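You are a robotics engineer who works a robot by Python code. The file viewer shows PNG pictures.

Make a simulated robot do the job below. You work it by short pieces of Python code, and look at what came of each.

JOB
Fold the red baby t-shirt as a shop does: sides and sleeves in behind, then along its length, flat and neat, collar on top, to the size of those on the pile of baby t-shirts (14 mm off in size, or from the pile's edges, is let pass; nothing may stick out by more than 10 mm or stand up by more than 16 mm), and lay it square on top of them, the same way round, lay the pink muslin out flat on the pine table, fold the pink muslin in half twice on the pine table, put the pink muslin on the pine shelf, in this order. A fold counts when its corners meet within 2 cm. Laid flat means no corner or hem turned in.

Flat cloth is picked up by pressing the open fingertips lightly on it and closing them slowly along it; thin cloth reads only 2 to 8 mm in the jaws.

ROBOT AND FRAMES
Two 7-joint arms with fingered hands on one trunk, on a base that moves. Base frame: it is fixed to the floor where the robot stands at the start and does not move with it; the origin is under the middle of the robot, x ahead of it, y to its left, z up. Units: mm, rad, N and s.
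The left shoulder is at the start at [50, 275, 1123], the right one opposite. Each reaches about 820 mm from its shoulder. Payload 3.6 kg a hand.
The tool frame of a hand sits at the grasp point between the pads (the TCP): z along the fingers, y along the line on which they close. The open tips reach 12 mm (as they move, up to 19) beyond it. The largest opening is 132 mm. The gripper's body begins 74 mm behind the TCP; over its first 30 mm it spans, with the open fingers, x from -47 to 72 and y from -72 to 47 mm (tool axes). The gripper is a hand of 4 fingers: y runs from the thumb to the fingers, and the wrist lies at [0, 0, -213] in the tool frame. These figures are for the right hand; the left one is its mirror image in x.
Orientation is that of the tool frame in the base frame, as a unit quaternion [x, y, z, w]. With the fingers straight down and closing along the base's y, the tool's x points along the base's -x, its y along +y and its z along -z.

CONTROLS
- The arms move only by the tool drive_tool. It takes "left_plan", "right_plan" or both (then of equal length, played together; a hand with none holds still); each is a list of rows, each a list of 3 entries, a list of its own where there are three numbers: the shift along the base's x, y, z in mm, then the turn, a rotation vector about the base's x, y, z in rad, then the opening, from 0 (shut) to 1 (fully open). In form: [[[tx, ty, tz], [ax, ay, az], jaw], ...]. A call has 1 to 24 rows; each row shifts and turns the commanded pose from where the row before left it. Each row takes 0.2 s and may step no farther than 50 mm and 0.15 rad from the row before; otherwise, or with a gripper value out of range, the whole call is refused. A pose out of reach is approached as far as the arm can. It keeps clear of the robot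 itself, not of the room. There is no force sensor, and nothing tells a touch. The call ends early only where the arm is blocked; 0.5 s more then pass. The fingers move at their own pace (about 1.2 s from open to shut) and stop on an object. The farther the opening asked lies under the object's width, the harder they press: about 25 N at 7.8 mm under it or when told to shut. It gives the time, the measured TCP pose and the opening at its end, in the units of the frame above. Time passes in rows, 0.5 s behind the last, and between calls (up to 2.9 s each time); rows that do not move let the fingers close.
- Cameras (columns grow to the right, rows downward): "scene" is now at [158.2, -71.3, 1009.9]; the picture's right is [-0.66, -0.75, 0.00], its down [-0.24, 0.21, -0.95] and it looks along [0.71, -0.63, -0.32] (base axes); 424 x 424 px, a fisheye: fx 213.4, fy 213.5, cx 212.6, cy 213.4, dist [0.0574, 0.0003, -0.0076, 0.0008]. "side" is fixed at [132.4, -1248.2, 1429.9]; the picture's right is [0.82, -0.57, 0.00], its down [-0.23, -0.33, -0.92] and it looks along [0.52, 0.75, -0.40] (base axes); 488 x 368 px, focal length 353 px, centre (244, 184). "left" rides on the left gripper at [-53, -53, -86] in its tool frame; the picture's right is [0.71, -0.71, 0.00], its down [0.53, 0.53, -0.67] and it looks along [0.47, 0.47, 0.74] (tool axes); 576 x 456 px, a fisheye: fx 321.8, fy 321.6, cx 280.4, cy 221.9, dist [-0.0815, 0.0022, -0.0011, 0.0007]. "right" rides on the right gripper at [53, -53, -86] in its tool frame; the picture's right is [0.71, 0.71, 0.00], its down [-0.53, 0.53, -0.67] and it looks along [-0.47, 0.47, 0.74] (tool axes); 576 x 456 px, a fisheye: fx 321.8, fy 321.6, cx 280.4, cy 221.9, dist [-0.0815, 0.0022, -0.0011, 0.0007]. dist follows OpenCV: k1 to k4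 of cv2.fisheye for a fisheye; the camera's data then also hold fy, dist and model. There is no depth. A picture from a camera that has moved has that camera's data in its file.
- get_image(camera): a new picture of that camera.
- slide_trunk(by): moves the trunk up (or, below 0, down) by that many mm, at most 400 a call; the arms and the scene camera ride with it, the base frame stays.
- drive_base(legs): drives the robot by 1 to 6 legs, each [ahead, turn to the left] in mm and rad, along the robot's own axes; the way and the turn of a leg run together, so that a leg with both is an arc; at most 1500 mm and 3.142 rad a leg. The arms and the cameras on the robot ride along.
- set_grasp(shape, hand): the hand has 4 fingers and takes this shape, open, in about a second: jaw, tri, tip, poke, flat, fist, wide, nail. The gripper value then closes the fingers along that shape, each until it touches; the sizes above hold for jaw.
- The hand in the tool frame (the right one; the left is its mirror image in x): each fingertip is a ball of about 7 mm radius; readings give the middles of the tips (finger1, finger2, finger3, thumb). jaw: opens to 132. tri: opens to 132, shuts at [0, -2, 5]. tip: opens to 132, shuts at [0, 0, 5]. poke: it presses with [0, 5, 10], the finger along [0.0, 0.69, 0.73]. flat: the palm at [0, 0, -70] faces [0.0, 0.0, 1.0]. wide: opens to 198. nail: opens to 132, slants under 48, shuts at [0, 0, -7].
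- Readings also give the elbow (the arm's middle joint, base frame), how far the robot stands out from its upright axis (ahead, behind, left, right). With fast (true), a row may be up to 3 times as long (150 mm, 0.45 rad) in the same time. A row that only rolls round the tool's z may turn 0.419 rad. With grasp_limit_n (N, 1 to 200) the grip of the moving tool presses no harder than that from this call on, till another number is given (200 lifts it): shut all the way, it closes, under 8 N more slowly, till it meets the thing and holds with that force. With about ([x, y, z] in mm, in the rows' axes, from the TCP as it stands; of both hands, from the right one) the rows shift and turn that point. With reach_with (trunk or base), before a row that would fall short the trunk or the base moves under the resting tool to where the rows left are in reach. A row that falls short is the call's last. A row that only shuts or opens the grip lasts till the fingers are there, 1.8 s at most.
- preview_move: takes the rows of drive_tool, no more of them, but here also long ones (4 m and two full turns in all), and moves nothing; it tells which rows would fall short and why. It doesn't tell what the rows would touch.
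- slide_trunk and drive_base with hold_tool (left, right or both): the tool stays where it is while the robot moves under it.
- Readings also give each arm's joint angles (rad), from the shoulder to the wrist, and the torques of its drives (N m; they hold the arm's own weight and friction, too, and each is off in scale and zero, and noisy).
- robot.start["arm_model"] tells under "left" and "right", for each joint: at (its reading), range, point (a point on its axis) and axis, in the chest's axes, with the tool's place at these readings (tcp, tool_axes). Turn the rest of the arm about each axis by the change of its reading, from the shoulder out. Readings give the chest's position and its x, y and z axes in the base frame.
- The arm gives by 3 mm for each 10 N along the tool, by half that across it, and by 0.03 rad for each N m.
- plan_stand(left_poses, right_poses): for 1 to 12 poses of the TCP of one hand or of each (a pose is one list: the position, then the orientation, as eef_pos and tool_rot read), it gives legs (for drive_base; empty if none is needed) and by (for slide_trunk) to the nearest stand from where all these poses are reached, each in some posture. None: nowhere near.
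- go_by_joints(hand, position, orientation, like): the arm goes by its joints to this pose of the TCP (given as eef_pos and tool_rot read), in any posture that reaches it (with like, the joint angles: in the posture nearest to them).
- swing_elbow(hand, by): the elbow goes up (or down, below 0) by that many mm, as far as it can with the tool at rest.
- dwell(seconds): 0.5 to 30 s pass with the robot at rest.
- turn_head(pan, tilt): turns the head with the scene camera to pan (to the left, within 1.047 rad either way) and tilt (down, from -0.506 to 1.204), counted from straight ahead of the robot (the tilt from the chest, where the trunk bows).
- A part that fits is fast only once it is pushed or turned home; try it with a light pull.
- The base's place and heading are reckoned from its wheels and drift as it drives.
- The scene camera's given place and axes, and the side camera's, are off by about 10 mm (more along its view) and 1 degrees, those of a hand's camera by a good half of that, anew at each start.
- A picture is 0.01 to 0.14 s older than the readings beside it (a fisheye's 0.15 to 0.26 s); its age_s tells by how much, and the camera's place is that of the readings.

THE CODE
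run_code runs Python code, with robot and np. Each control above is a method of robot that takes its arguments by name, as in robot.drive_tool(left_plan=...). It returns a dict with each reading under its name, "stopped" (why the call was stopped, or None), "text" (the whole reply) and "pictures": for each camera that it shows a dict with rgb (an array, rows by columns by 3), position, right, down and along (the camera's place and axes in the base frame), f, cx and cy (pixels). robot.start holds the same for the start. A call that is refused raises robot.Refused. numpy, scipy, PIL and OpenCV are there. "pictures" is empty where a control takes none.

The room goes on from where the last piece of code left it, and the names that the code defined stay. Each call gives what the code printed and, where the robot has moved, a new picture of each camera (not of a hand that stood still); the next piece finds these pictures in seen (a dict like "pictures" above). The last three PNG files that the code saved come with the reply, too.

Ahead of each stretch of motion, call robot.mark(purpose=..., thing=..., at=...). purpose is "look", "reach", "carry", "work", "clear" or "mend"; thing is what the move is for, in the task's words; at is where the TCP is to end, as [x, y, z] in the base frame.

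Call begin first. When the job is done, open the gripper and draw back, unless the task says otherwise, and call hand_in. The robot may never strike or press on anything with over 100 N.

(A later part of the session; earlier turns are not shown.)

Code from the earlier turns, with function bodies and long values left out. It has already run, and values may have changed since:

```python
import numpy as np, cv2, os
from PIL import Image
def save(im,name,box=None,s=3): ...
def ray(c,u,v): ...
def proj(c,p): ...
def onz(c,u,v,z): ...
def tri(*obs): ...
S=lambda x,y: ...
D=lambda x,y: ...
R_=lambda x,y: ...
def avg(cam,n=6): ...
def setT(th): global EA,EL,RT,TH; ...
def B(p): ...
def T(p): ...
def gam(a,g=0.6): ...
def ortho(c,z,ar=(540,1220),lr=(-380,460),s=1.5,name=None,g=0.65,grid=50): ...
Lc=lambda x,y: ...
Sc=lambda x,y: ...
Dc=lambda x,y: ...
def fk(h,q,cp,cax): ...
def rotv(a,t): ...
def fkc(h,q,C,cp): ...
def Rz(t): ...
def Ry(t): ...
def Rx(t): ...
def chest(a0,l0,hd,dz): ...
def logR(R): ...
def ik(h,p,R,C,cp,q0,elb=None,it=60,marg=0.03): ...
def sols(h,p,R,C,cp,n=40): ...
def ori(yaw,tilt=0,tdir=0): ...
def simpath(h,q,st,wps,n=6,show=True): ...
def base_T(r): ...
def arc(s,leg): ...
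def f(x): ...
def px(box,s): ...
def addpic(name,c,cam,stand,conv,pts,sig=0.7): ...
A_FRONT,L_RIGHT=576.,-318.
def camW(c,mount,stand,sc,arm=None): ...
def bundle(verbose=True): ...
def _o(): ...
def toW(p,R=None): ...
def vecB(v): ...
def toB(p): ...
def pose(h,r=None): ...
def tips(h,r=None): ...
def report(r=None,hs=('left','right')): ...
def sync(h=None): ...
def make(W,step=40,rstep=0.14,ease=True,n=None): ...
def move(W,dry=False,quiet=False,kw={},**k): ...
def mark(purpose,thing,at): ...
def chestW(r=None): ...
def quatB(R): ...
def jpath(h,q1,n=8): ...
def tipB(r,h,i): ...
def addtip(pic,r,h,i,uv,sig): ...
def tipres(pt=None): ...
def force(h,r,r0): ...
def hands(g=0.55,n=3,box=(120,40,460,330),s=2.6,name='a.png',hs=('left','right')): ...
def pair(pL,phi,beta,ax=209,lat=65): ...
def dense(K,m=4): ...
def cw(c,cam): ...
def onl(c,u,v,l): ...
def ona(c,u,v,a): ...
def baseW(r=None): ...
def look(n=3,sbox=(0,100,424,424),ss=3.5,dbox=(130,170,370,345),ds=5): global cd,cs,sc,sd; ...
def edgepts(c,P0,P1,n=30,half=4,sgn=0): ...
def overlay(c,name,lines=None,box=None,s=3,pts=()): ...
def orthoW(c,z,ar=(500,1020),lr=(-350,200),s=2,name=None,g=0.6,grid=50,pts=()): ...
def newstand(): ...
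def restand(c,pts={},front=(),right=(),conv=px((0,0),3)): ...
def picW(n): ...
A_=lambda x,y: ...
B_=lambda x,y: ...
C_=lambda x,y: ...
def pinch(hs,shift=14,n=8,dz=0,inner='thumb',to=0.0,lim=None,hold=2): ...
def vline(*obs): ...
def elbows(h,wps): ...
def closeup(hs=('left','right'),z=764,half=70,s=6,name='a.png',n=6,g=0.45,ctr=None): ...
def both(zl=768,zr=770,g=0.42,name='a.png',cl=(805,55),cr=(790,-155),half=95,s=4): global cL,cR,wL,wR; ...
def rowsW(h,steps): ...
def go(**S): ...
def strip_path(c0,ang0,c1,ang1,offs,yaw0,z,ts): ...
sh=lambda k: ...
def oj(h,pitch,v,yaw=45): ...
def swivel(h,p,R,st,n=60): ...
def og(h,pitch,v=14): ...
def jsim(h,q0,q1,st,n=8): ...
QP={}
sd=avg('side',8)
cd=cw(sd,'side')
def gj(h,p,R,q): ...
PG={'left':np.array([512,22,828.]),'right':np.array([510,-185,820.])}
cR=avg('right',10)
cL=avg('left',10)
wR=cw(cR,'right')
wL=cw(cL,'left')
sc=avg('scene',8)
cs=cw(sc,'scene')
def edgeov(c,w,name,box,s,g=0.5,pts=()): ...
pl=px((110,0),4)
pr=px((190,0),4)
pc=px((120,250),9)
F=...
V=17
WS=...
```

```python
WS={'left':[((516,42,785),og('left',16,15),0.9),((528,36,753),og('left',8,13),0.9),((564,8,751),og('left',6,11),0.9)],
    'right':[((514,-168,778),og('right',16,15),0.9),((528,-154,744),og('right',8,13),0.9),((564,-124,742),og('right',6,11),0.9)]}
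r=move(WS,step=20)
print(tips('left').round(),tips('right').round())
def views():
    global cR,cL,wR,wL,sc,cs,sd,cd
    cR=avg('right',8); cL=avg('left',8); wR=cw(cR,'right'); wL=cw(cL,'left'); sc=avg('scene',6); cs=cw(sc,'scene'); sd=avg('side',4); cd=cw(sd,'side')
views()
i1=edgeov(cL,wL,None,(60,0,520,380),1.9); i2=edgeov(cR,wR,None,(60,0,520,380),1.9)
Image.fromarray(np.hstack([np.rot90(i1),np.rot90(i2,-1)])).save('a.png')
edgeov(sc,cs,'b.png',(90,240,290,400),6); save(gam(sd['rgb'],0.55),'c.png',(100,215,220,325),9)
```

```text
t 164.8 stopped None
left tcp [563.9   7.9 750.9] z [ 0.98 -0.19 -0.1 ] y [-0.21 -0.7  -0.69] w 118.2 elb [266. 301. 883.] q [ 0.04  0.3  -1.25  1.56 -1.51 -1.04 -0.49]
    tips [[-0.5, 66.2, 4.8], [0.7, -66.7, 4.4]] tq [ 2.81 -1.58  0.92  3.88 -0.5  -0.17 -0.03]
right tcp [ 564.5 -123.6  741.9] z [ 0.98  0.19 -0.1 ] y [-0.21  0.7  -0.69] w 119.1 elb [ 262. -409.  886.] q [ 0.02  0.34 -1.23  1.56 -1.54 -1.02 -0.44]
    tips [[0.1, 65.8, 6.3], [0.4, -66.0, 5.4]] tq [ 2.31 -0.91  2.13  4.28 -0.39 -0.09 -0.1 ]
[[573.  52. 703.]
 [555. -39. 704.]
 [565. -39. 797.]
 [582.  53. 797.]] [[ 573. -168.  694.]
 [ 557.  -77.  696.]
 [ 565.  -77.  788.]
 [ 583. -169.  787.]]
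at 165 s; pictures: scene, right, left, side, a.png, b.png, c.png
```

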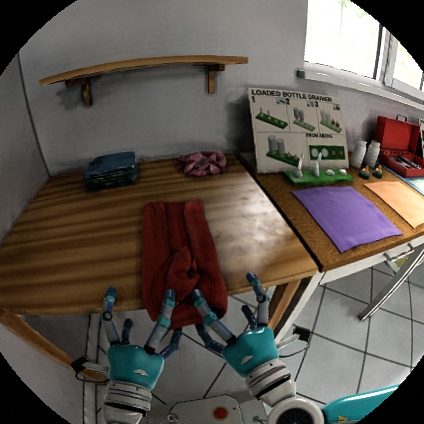

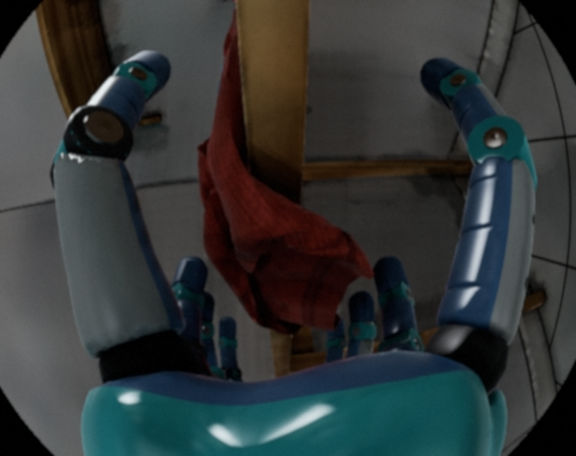

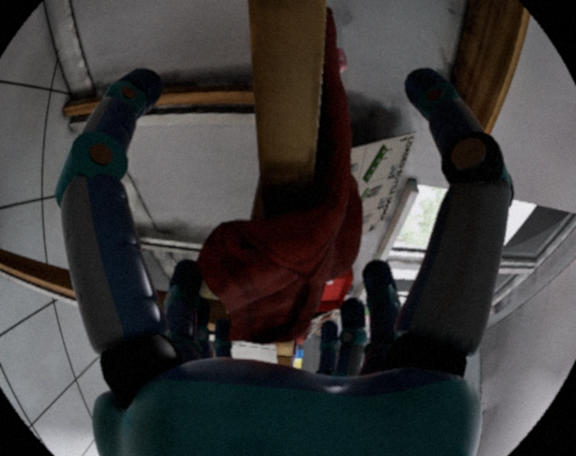

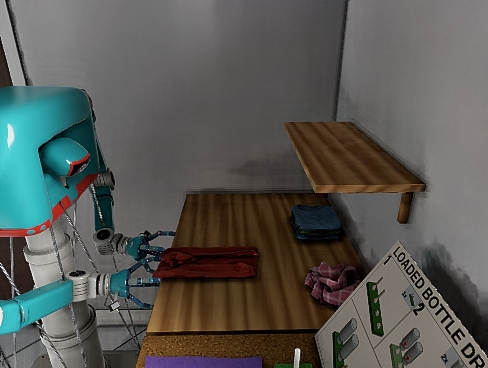

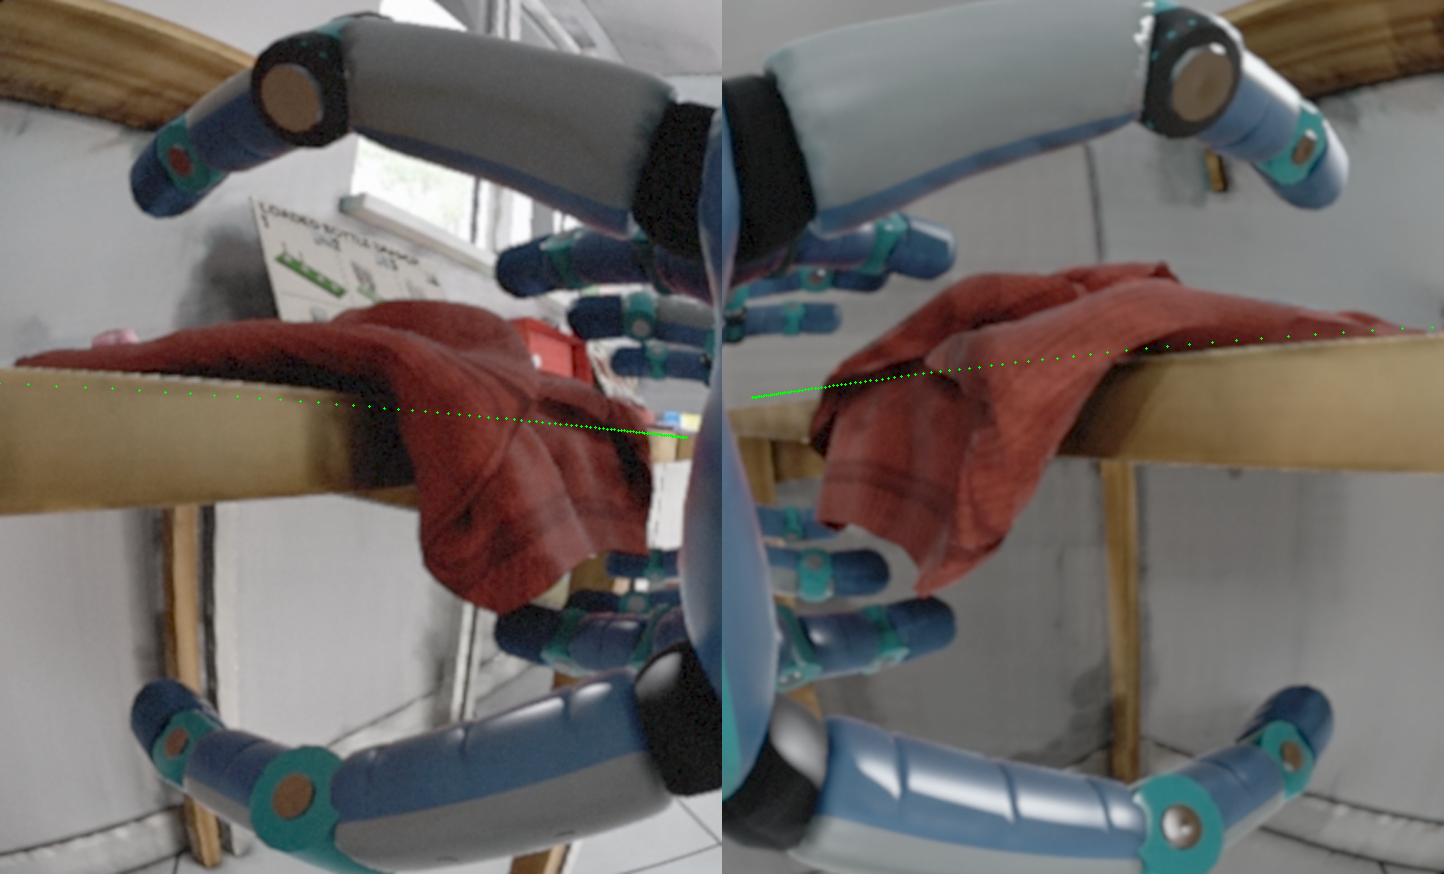

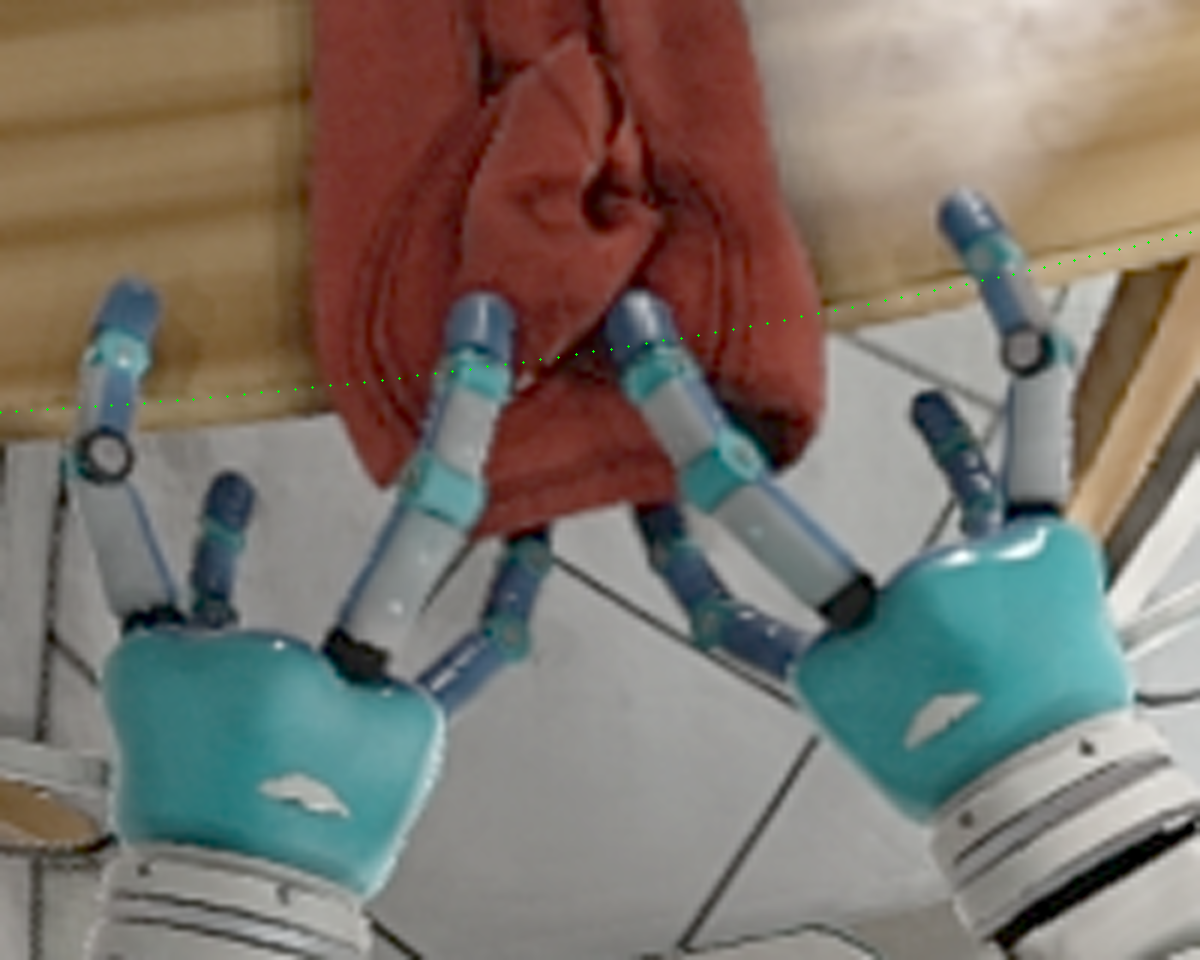

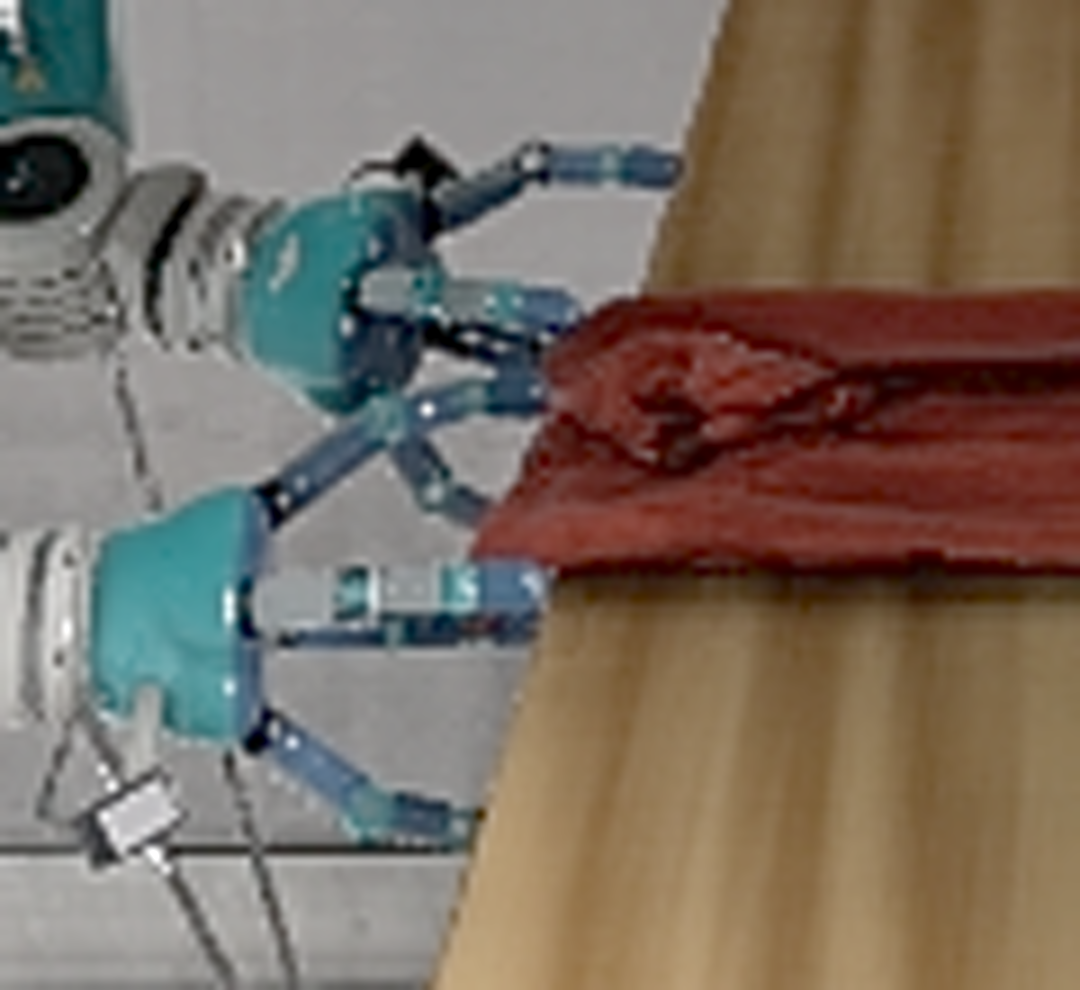

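```python
P=list(tips('left'))+list(tips('right'))
edgeov(sc,cs,'b.png',(90,255,290,380),7,pts=P); edgeov(sd,cd,'c.png',(120,222,200,315),11,pts=P)
```

```text
at 165 s; pictures: b.png, c.png
```

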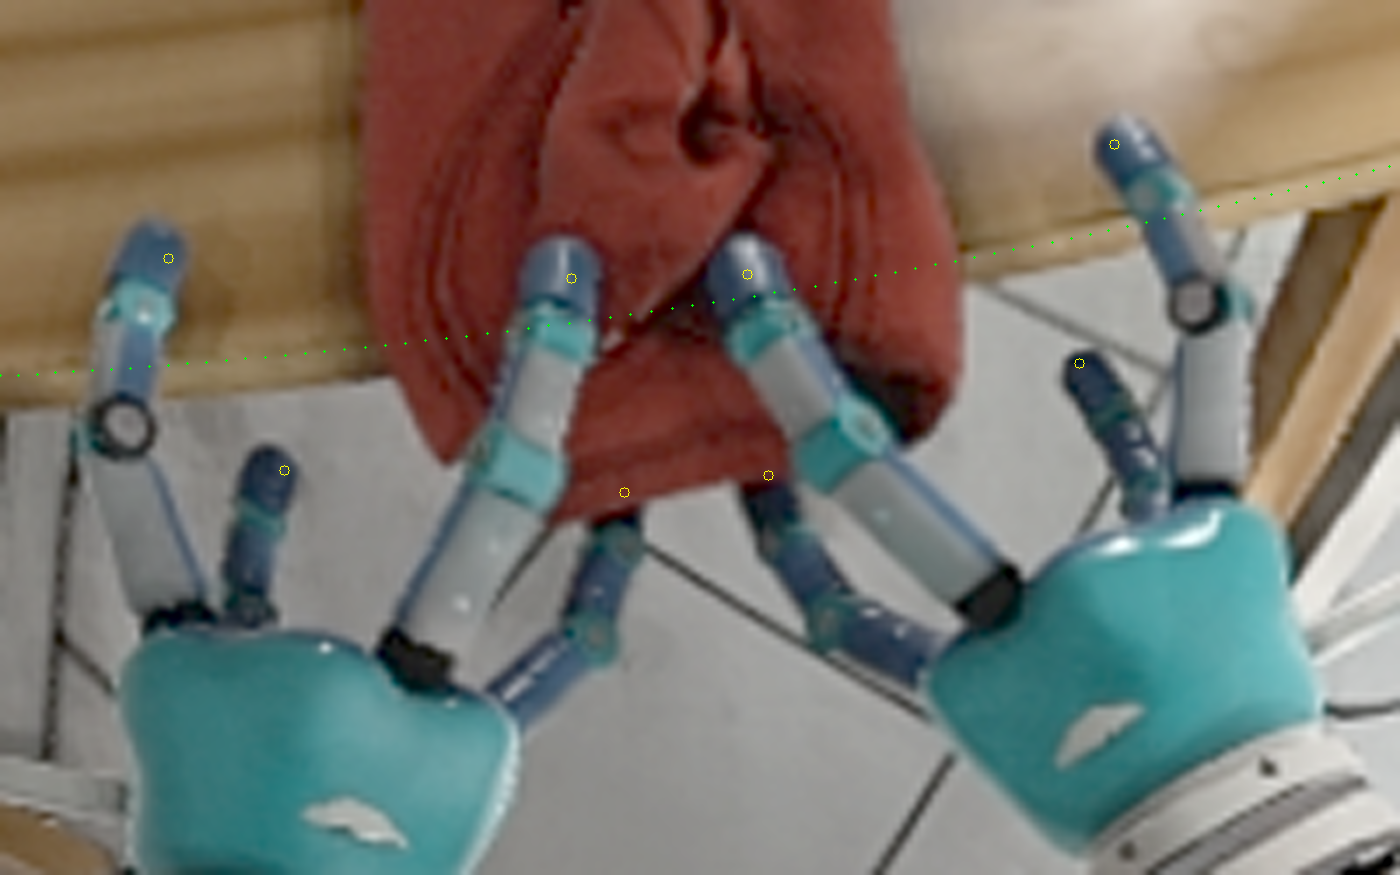

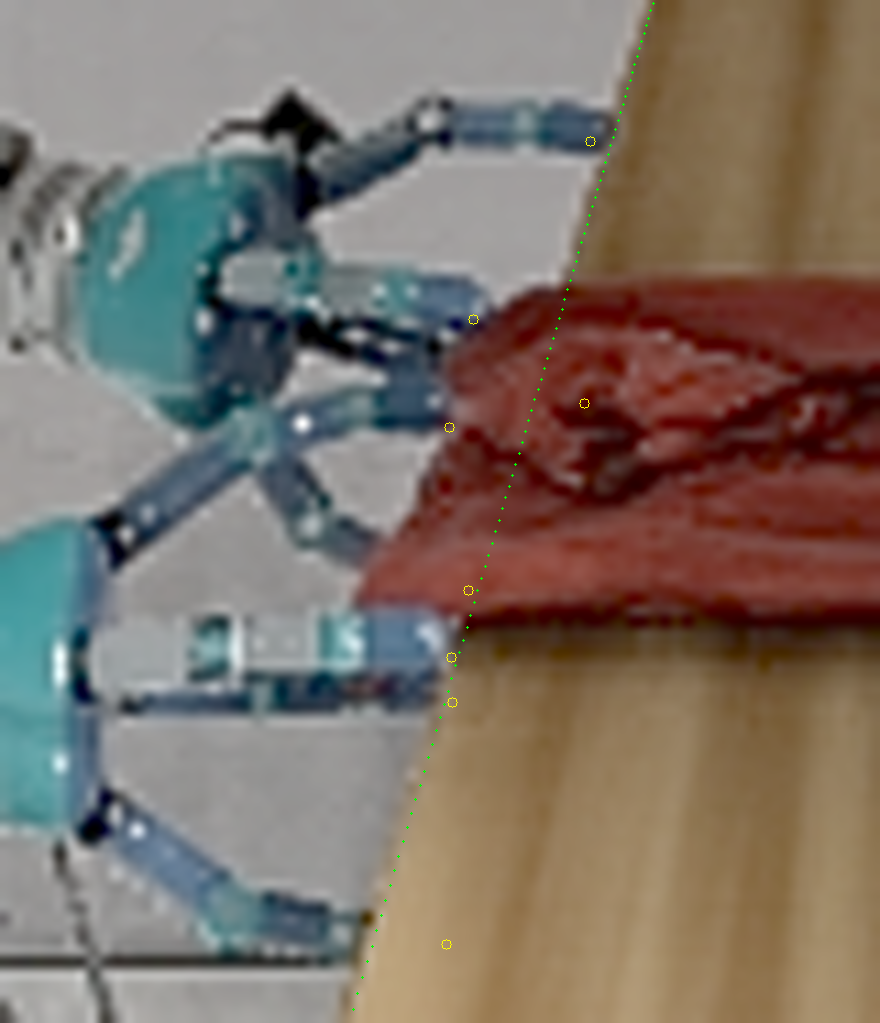

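```python
WG={'left':[((567,1,751),og('left',6,12),0.66),((565,-8,756),og('left',8,14),0.45),((562,-14,762),og('left',10,16),0.28)],
    'right':[((571,-118,742),og('right',6,12),0.66),((569,-111,750),og('right',8,14),0.45),((566,-106,758),og('right',10,16),0.28)]}
move(WG,dry=True,n=7,ease=False)
r=move(WG,n=7,ease=False,kw=dict(grasp_limit_n=12))
views()
i1=edgeov(cL,wL,None,(60,0,520,380),1.9); i2=edgeov(cR,wR,None,(60,0,520,380),1.9)
Image.fromarray(np.hstack([np.rot90(i1),np.rot90(i2,-1)])).save('a.png')
edgeov(sc,cs,'b.png',(90,240,290,400),6); save(gam(sd['rgb'],0.55),'c.png',(100,215,220,325),9)
```

```text
rows 7
every row is in reach
left fingertips at the last pose, as now bent (base frame): [[489.0, -299.0, 713.0], [418.0, -358.0, 718.0], [431.0, -367.0, 809.0], [503.0, -308.0, 806.0]]
right fingertips at the last pose, as now bent (base frame): [[391.0, -448.0, 709.0], [422.0, -360.0, 713.0], [435.0, -369.0, 805.0], [405.0, -457.0, 801.0]]
t 166.8 stopped None
left tcp [561.4 -12.4 760.1] z [ 0.95 -0.27 -0.17] y [-0.32 -0.68 -0.66] w 38.7 elb [267. 306. 885.] q [ 0.04  0.32 -1.25  1.67 -1.38 -0.95 -0.62]
    tips [[0.1, 18.9, 2.8], [0.6, -21.8, 4.9]] tq [ 3.87 -3.94  1.05  6.3  -1.63  0.07 -0.05]
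right tcp [ 566.4 -106.8  756.2] z [ 0.95  0.28 -0.17] y [-0.32  0.68 -0.66] w 38.4 elb [ 265. -420.  889.] q [ 0.02  0.38 -1.21  1.69 -1.4  -0.91 -0.57]
    tips [[-0.5, 19.2, 2.9], [0.4, -22.2, 2.3]] tq [ 4.58 -3.63  2.18  6.95 -1.71  0.29 -0.19]
at 168 s; pictures: scene, right, left, side, a.png, b.png, c.png
```

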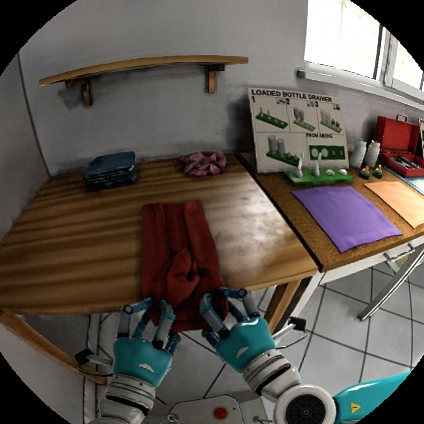

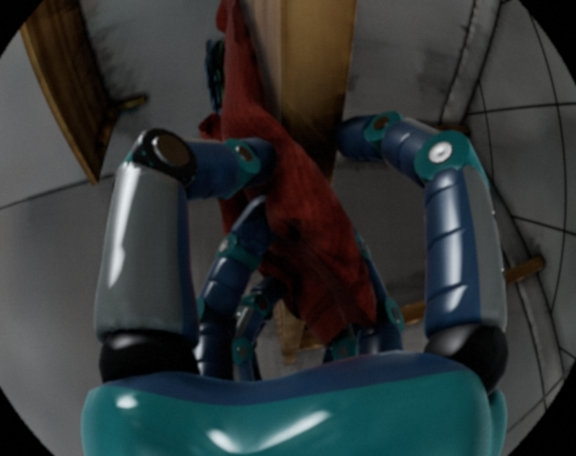

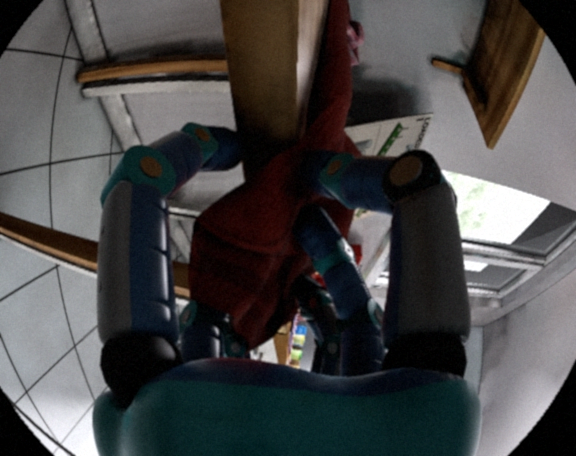

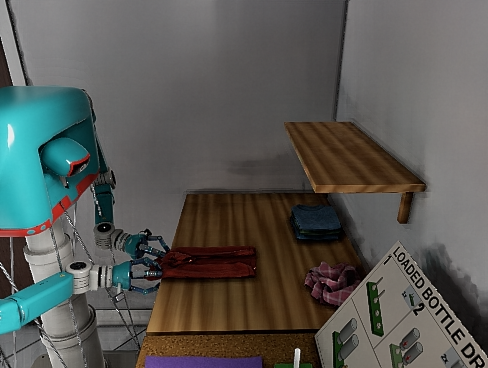

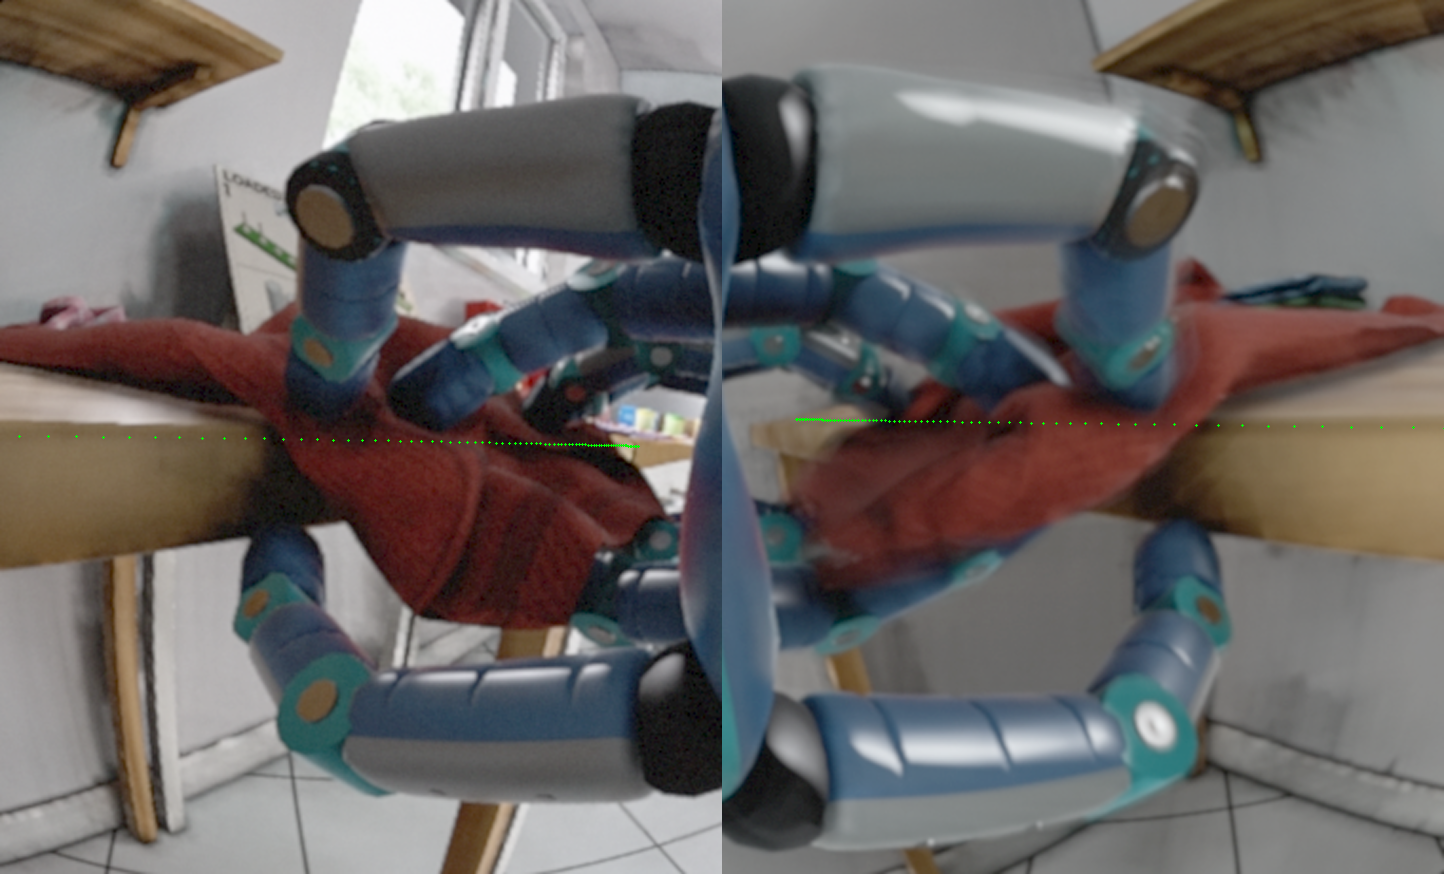

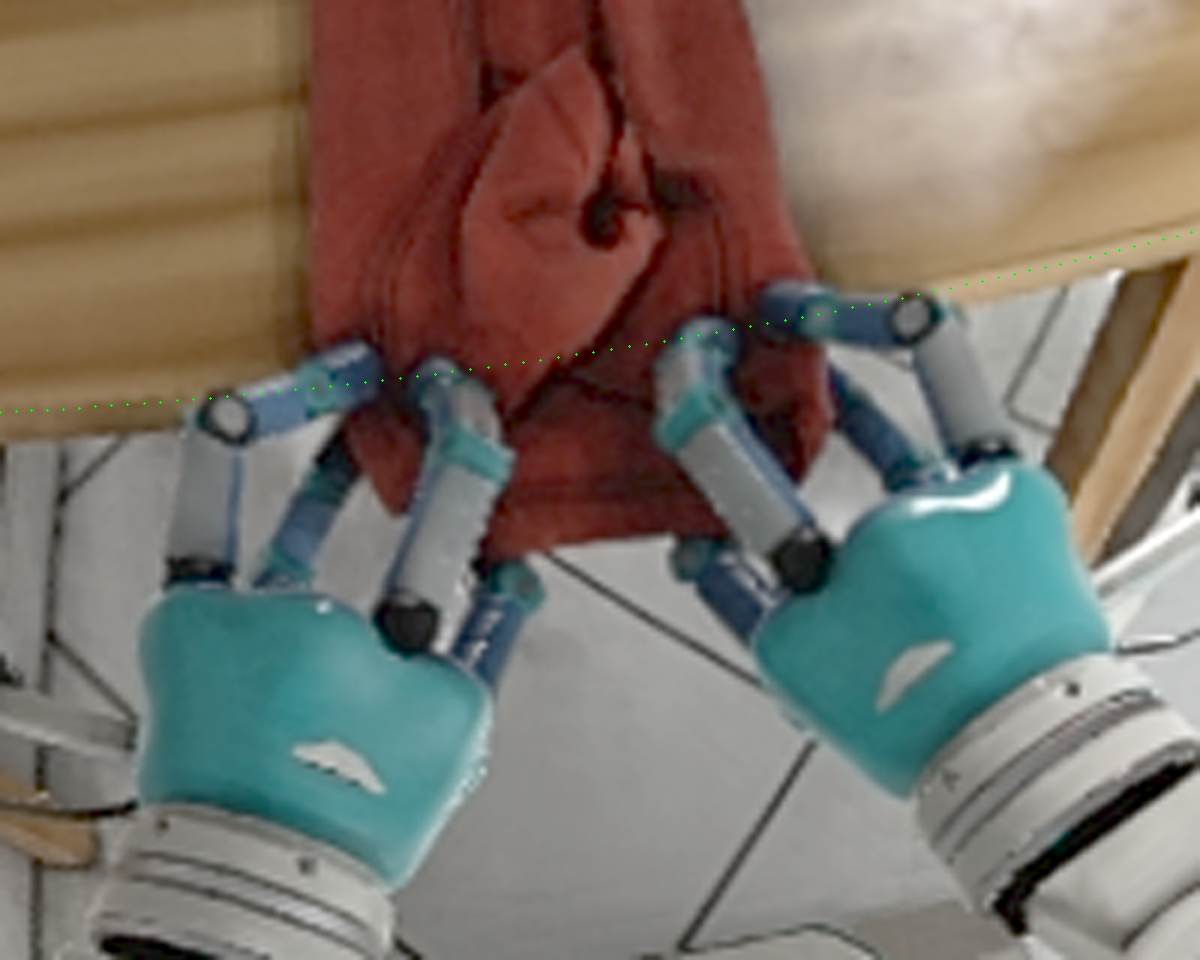

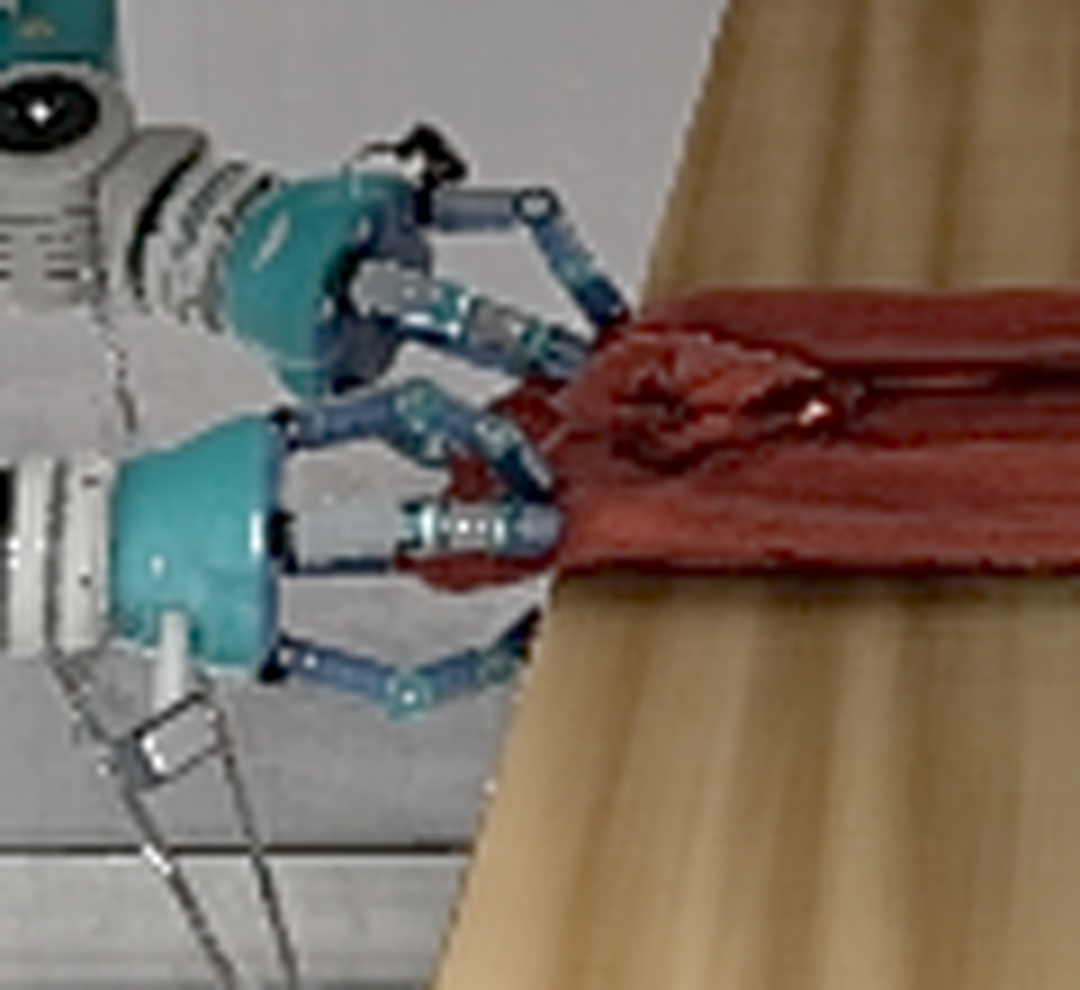

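```python
print(tips('left').round(),tips('right').round())
j=0.28
r=go(left=[((-3,0,-0.5),j),((-4,0,0),j),((-1,0,0),j),((0,0,0),0.2),((0,0,0),0.1),((0,0,0),0),((0,0,0),0),((0,0,0),0)],
     right=[((-3,0,-0.5),j),((-4,0,0),j),((-1,0,0.5),j),((0,0,1),0.2),((0,0,0),0.1),((0,0,0),0),((0,0,0),0),((0,0,0),0)])
report(r); print(r['left_fingertips'],r['right_fingertips'])
def show3(sbox=(90,240,290,400),ss=6,dbox=(100,215,220,325),ds=9):
    views(); views()
    i1=edgeov(cL,wL,None,(60,0,520,380),1.9); i2=edgeov(cR,wR,None,(60,0,520,380),1.9)
    Image.fromarray(np.hstack([np.rot90(i1),np.rot90(i2,-1)])).save('a.png')
    edgeov(sc,cs,'b.png',sbox,ss); save(gam(sd['rgb'],0.55),'c.png',dbox,ds)
show3()
```

```text
[[568.   7. 738.]
 [558. -26. 747.]
 [563. -26. 773.]
 [573.   1. 774.]] [[ 574. -125.  733.]
 [ 563.  -93.  743.]
 [ 568.  -93.  770.]
 [ 576. -121.  770.]]
t 170.1 stopped None
left tcp [553.6 -14.1 761.5] z [ 0.95 -0.28 -0.17] y [-0.31 -0.68 -0.66] w 19.8 elb [263. 306. 885.] q [ 0.03  0.32 -1.26  1.67 -1.4  -0.95 -0.61]
    tips [[-0.1, 10.6, 3.7], [-0.6, -13.7, 2.2]] tq [ 1.94 -1.16  0.89  3.82 -0.52 -0.2   0.  ]
right tcp [ 558.4 -105.4  759. ] z [ 0.95  0.28 -0.17] y [-0.32  0.68 -0.66] w 20.1 elb [ 261. -421.  889.] q [ 0.01  0.38 -1.22  1.7  -1.41 -0.92 -0.57]
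    tips [[0.2, 11.2, 3.0], [-0.3, -13.3, 3.1]] tq [ 2.15 -0.74  1.84  4.29 -0.42 -0.03  0.  ]
[[-12.8, -0.2, 3.2], [-0.1, 10.6, 3.7], [11.4, 0.4, 2.6], [-0.6, -13.7, 2.2]] [[10.4, 0.0, 1.9], [0.2, 11.2, 3.0], [-11.2, -0.1, 3.6], [-0.3, -13.3, 3.1]]
at 170 s; pictures: scene, right, left, side, a.png, b.png, c.png
```

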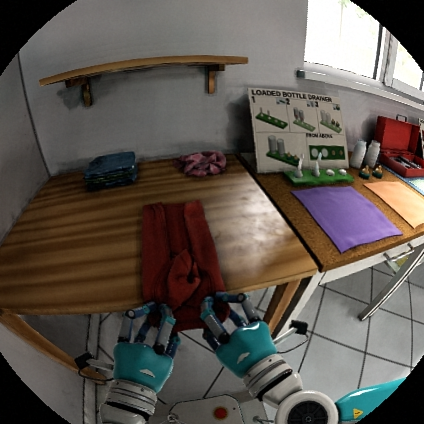

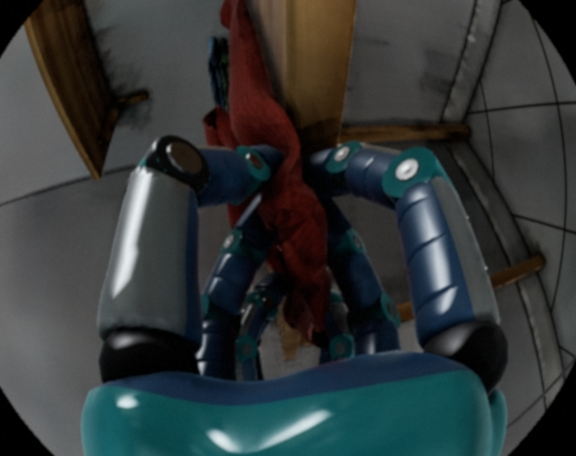

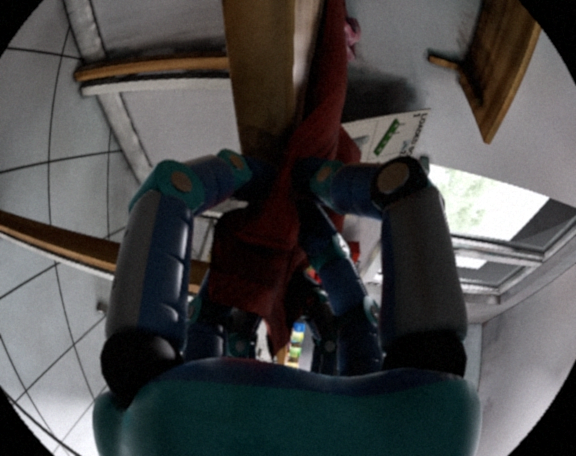

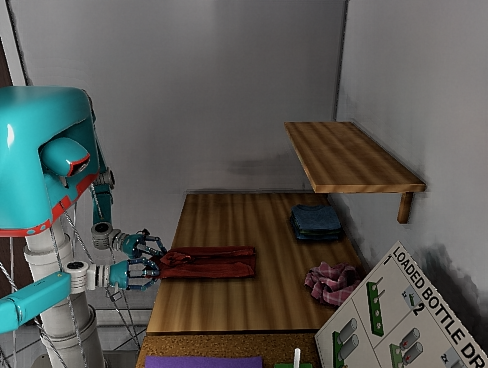

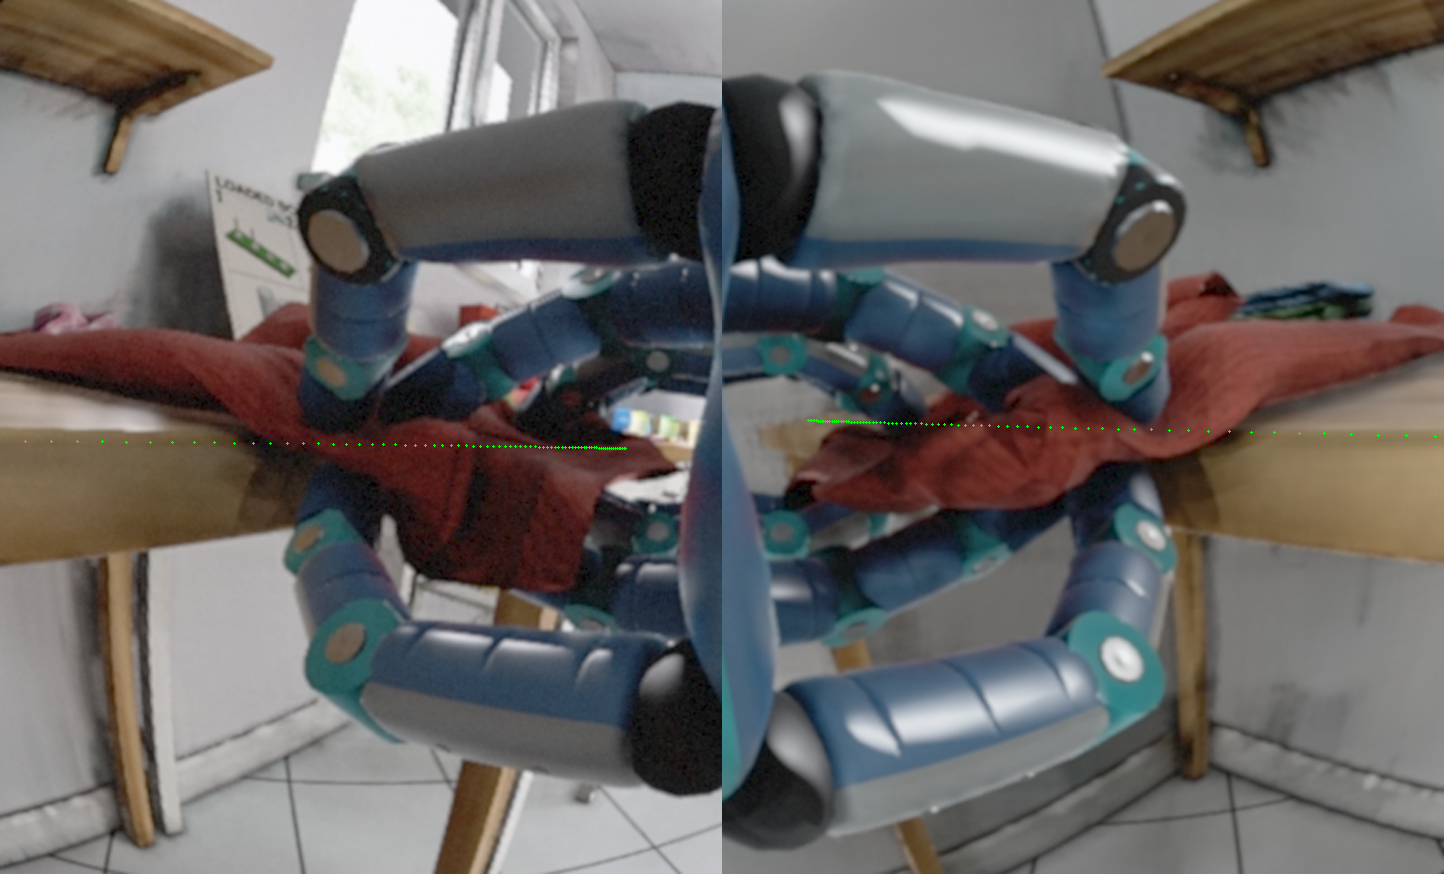

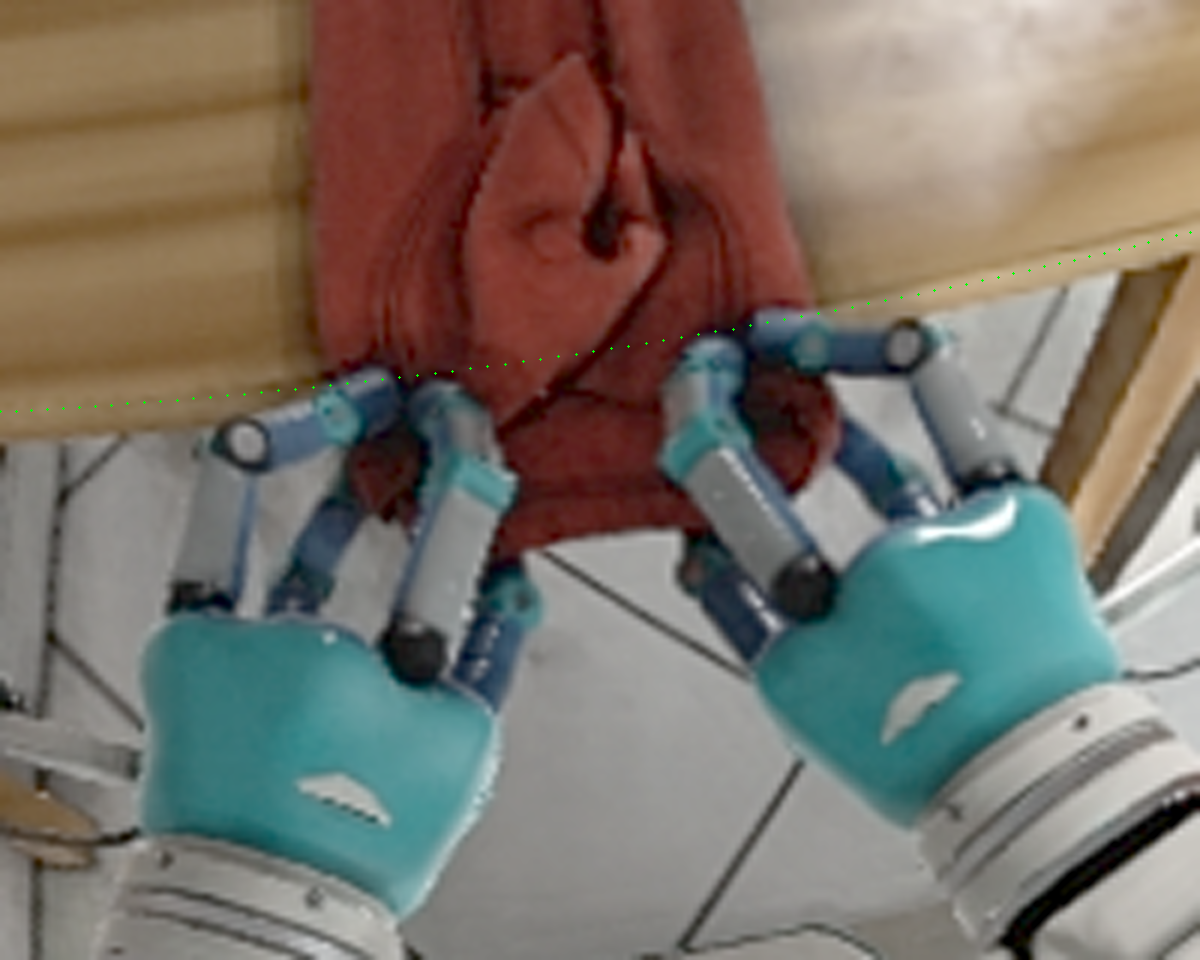

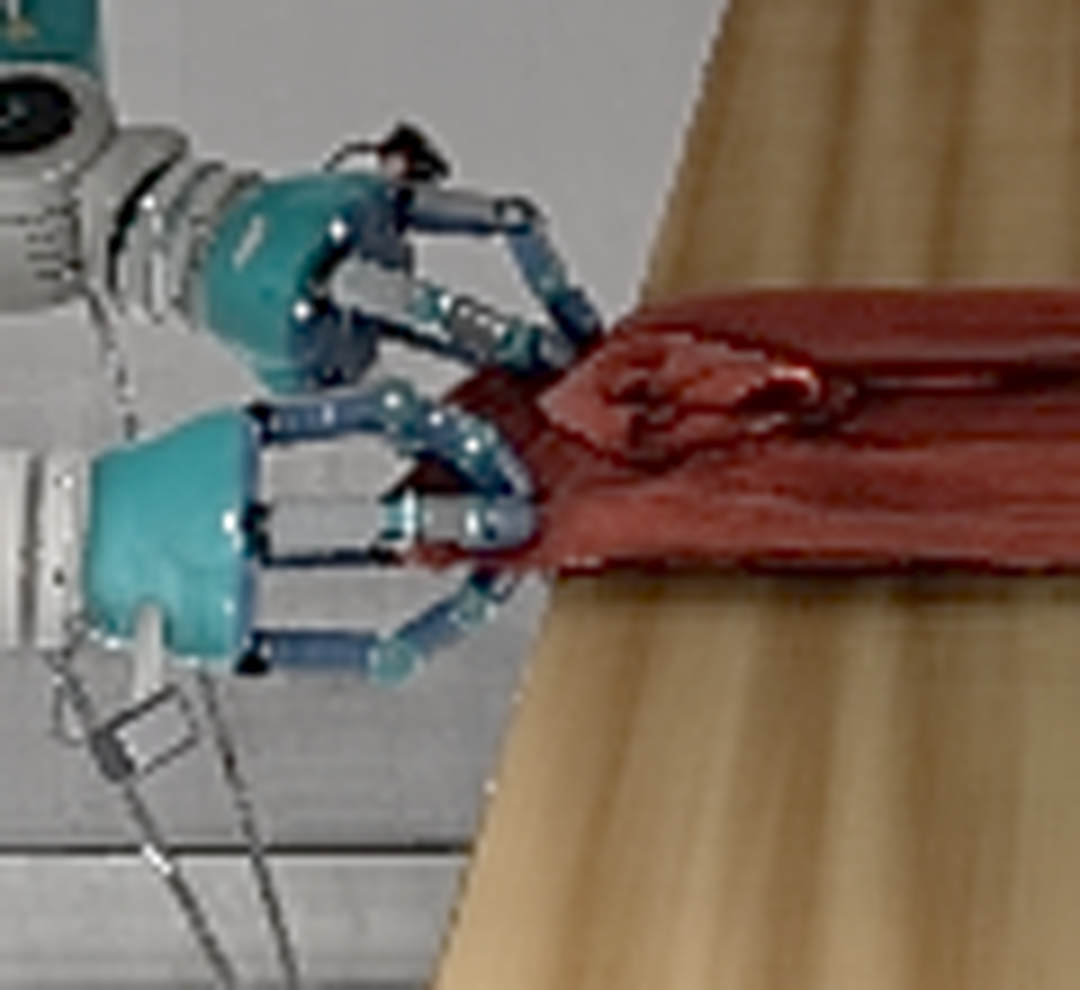

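```python
orthoW(cs,766,ar=(520,900),lr=(-180,70),s=3.2,name='c.png',grid=20,g=0.5)
save(gam(sd['rgb'],0.55),'b.png',(140,230,280,295),9)
def foldW(pts):
    W={'left':[],'right':[]}
    for a,z,p,sp in pts:
        W['left'].append(((a,-14+sp,z+1),og('left',p,16),0)); W['right'].append(((a+4,-106-sp,z-1),og('right',p,16),0))
    return W
K1=[(555,785,20,2),(572,820,40,4),(610,850,62,5),(660,864,80,5),(700,862,90,5)]
K2=[(740,848,92,5),(770,822,90,5),(785,800,88,5)]
move(foldW(K1+K2),dry=True)
for h in ('left','right'): elbows(h,[w[:2] for w in foldW(K1+K2)[h]])
```

```text
rows 14
every row is in reach
left fingertips at the last pose, as now bent (base frame): [[641.0, -441.0, 796.0], [632.0, -454.0, 800.0], [645.0, -463.0, 801.0], [656.0, -450.0, 796.0]]
right fingertips at the last pose, as now bent (base frame): [[580.0, -539.0, 795.0], [587.0, -526.0, 798.0], [600.0, -535.0, 799.0], [592.0, -550.0, 794.0]]
l [555. -12. 786.] err 0 elb [258. 316. 887.] wr [361.  47. 857.] [ 0.01  0.35 -1.2   1.9  -1.04 -0.96 -0.92]
l [572. -10. 821.] err 0 elb [304. 310. 890.] wr [414.  49. 954.] [ 0.14  0.33 -1.06  2.14 -0.39 -1.26 -1.29]
l [610.  -9. 851.] err 0 elb [380. 274. 906.] wr [ 513.   50. 1033.] [ 0.36  0.22 -0.78  2.09  0.19 -1.62 -1.42]
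l [660.  -9. 865.] err 0 elb [445. 238. 939.] wr [ 624.   50. 1068.] [ 0.59  0.12 -0.54  1.77  0.53 -1.8  -1.5 ]
l [700.  -9. 863.] err 0 elb [484. 218. 973.] wr [ 700.   50. 1070.] [ 0.75  0.08 -0.44  1.44  0.67 -1.81 -1.58]
l [740.  -9. 849.] err 0 elb [ 508.  204. 1000.] wr [ 747.   50. 1055.] [ 0.87  0.06 -0.41  1.16  0.69 -1.71 -1.68]
l [770.  -9. 823.] err 0 elb [ 518.  193. 1016.] wr [ 770.   50. 1030.] [ 0.93  0.04 -0.41  0.94  0.68 -1.56 -1.78]
l [785.  -9. 801.] err 0 elb [ 522.  184. 1022.] wr [ 778.   50. 1007.] [ 0.96  0.02 -0.41  0.8   0.67 -1.44 -1.85]
r [ 559. -108.  784.] err 0 elb [ 256. -433.  893.] wr [ 365. -167.  855.] [-0.01  0.41 -1.17  1.93 -1.04 -0.93 -0.9 ]
r [ 576. -110.  819.] err 0 elb [ 309. -432.  898.] wr [ 418. -169.  952.] [ 0.14  0.41 -1.05  2.18 -0.35 -1.24 -1.26]
r [ 614. -111.  849.] err 0 elb [ 390. -402.  915.] wr [ 517. -170. 1032.] [ 0.38  0.33 -0.78  2.13  0.27 -1.59 -1.38]
r [ 664. -111.  863.] err 0 elb [ 454. -368.  947.] wr [ 628. -170. 1067.] [ 0.6   0.24 -0.57  1.8   0.64 -1.75 -1.45]
r [ 704. -111.  861.] err 0 elb [ 492. -345.  978.] wr [ 704. -170. 1068.] [ 0.75  0.19 -0.49  1.47  0.78 -1.77 -1.55]
r [ 744. -111.  847.] err 0 elb [ 514. -328. 1003.] wr [ 751. -170. 1054.] [ 0.86  0.16 -0.47  1.19  0.8  -1.69 -1.66]
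r [ 774. -111.  821.] err 0 elb [ 523. -314. 1016.] wr [ 774. -170. 1028.] [ 0.92  0.13 -0.48  0.98  0.78 -1.54 -1.77]
r [ 789. -111.  799.] err 0 elb [ 526. -304. 1021.] wr [ 782. -170. 1006.] [ 0.95  0.11 -0.49  0.85  0.77 -1.43 -1.84]
at 170 s; pictures: scene, side, c.png, b.png
```

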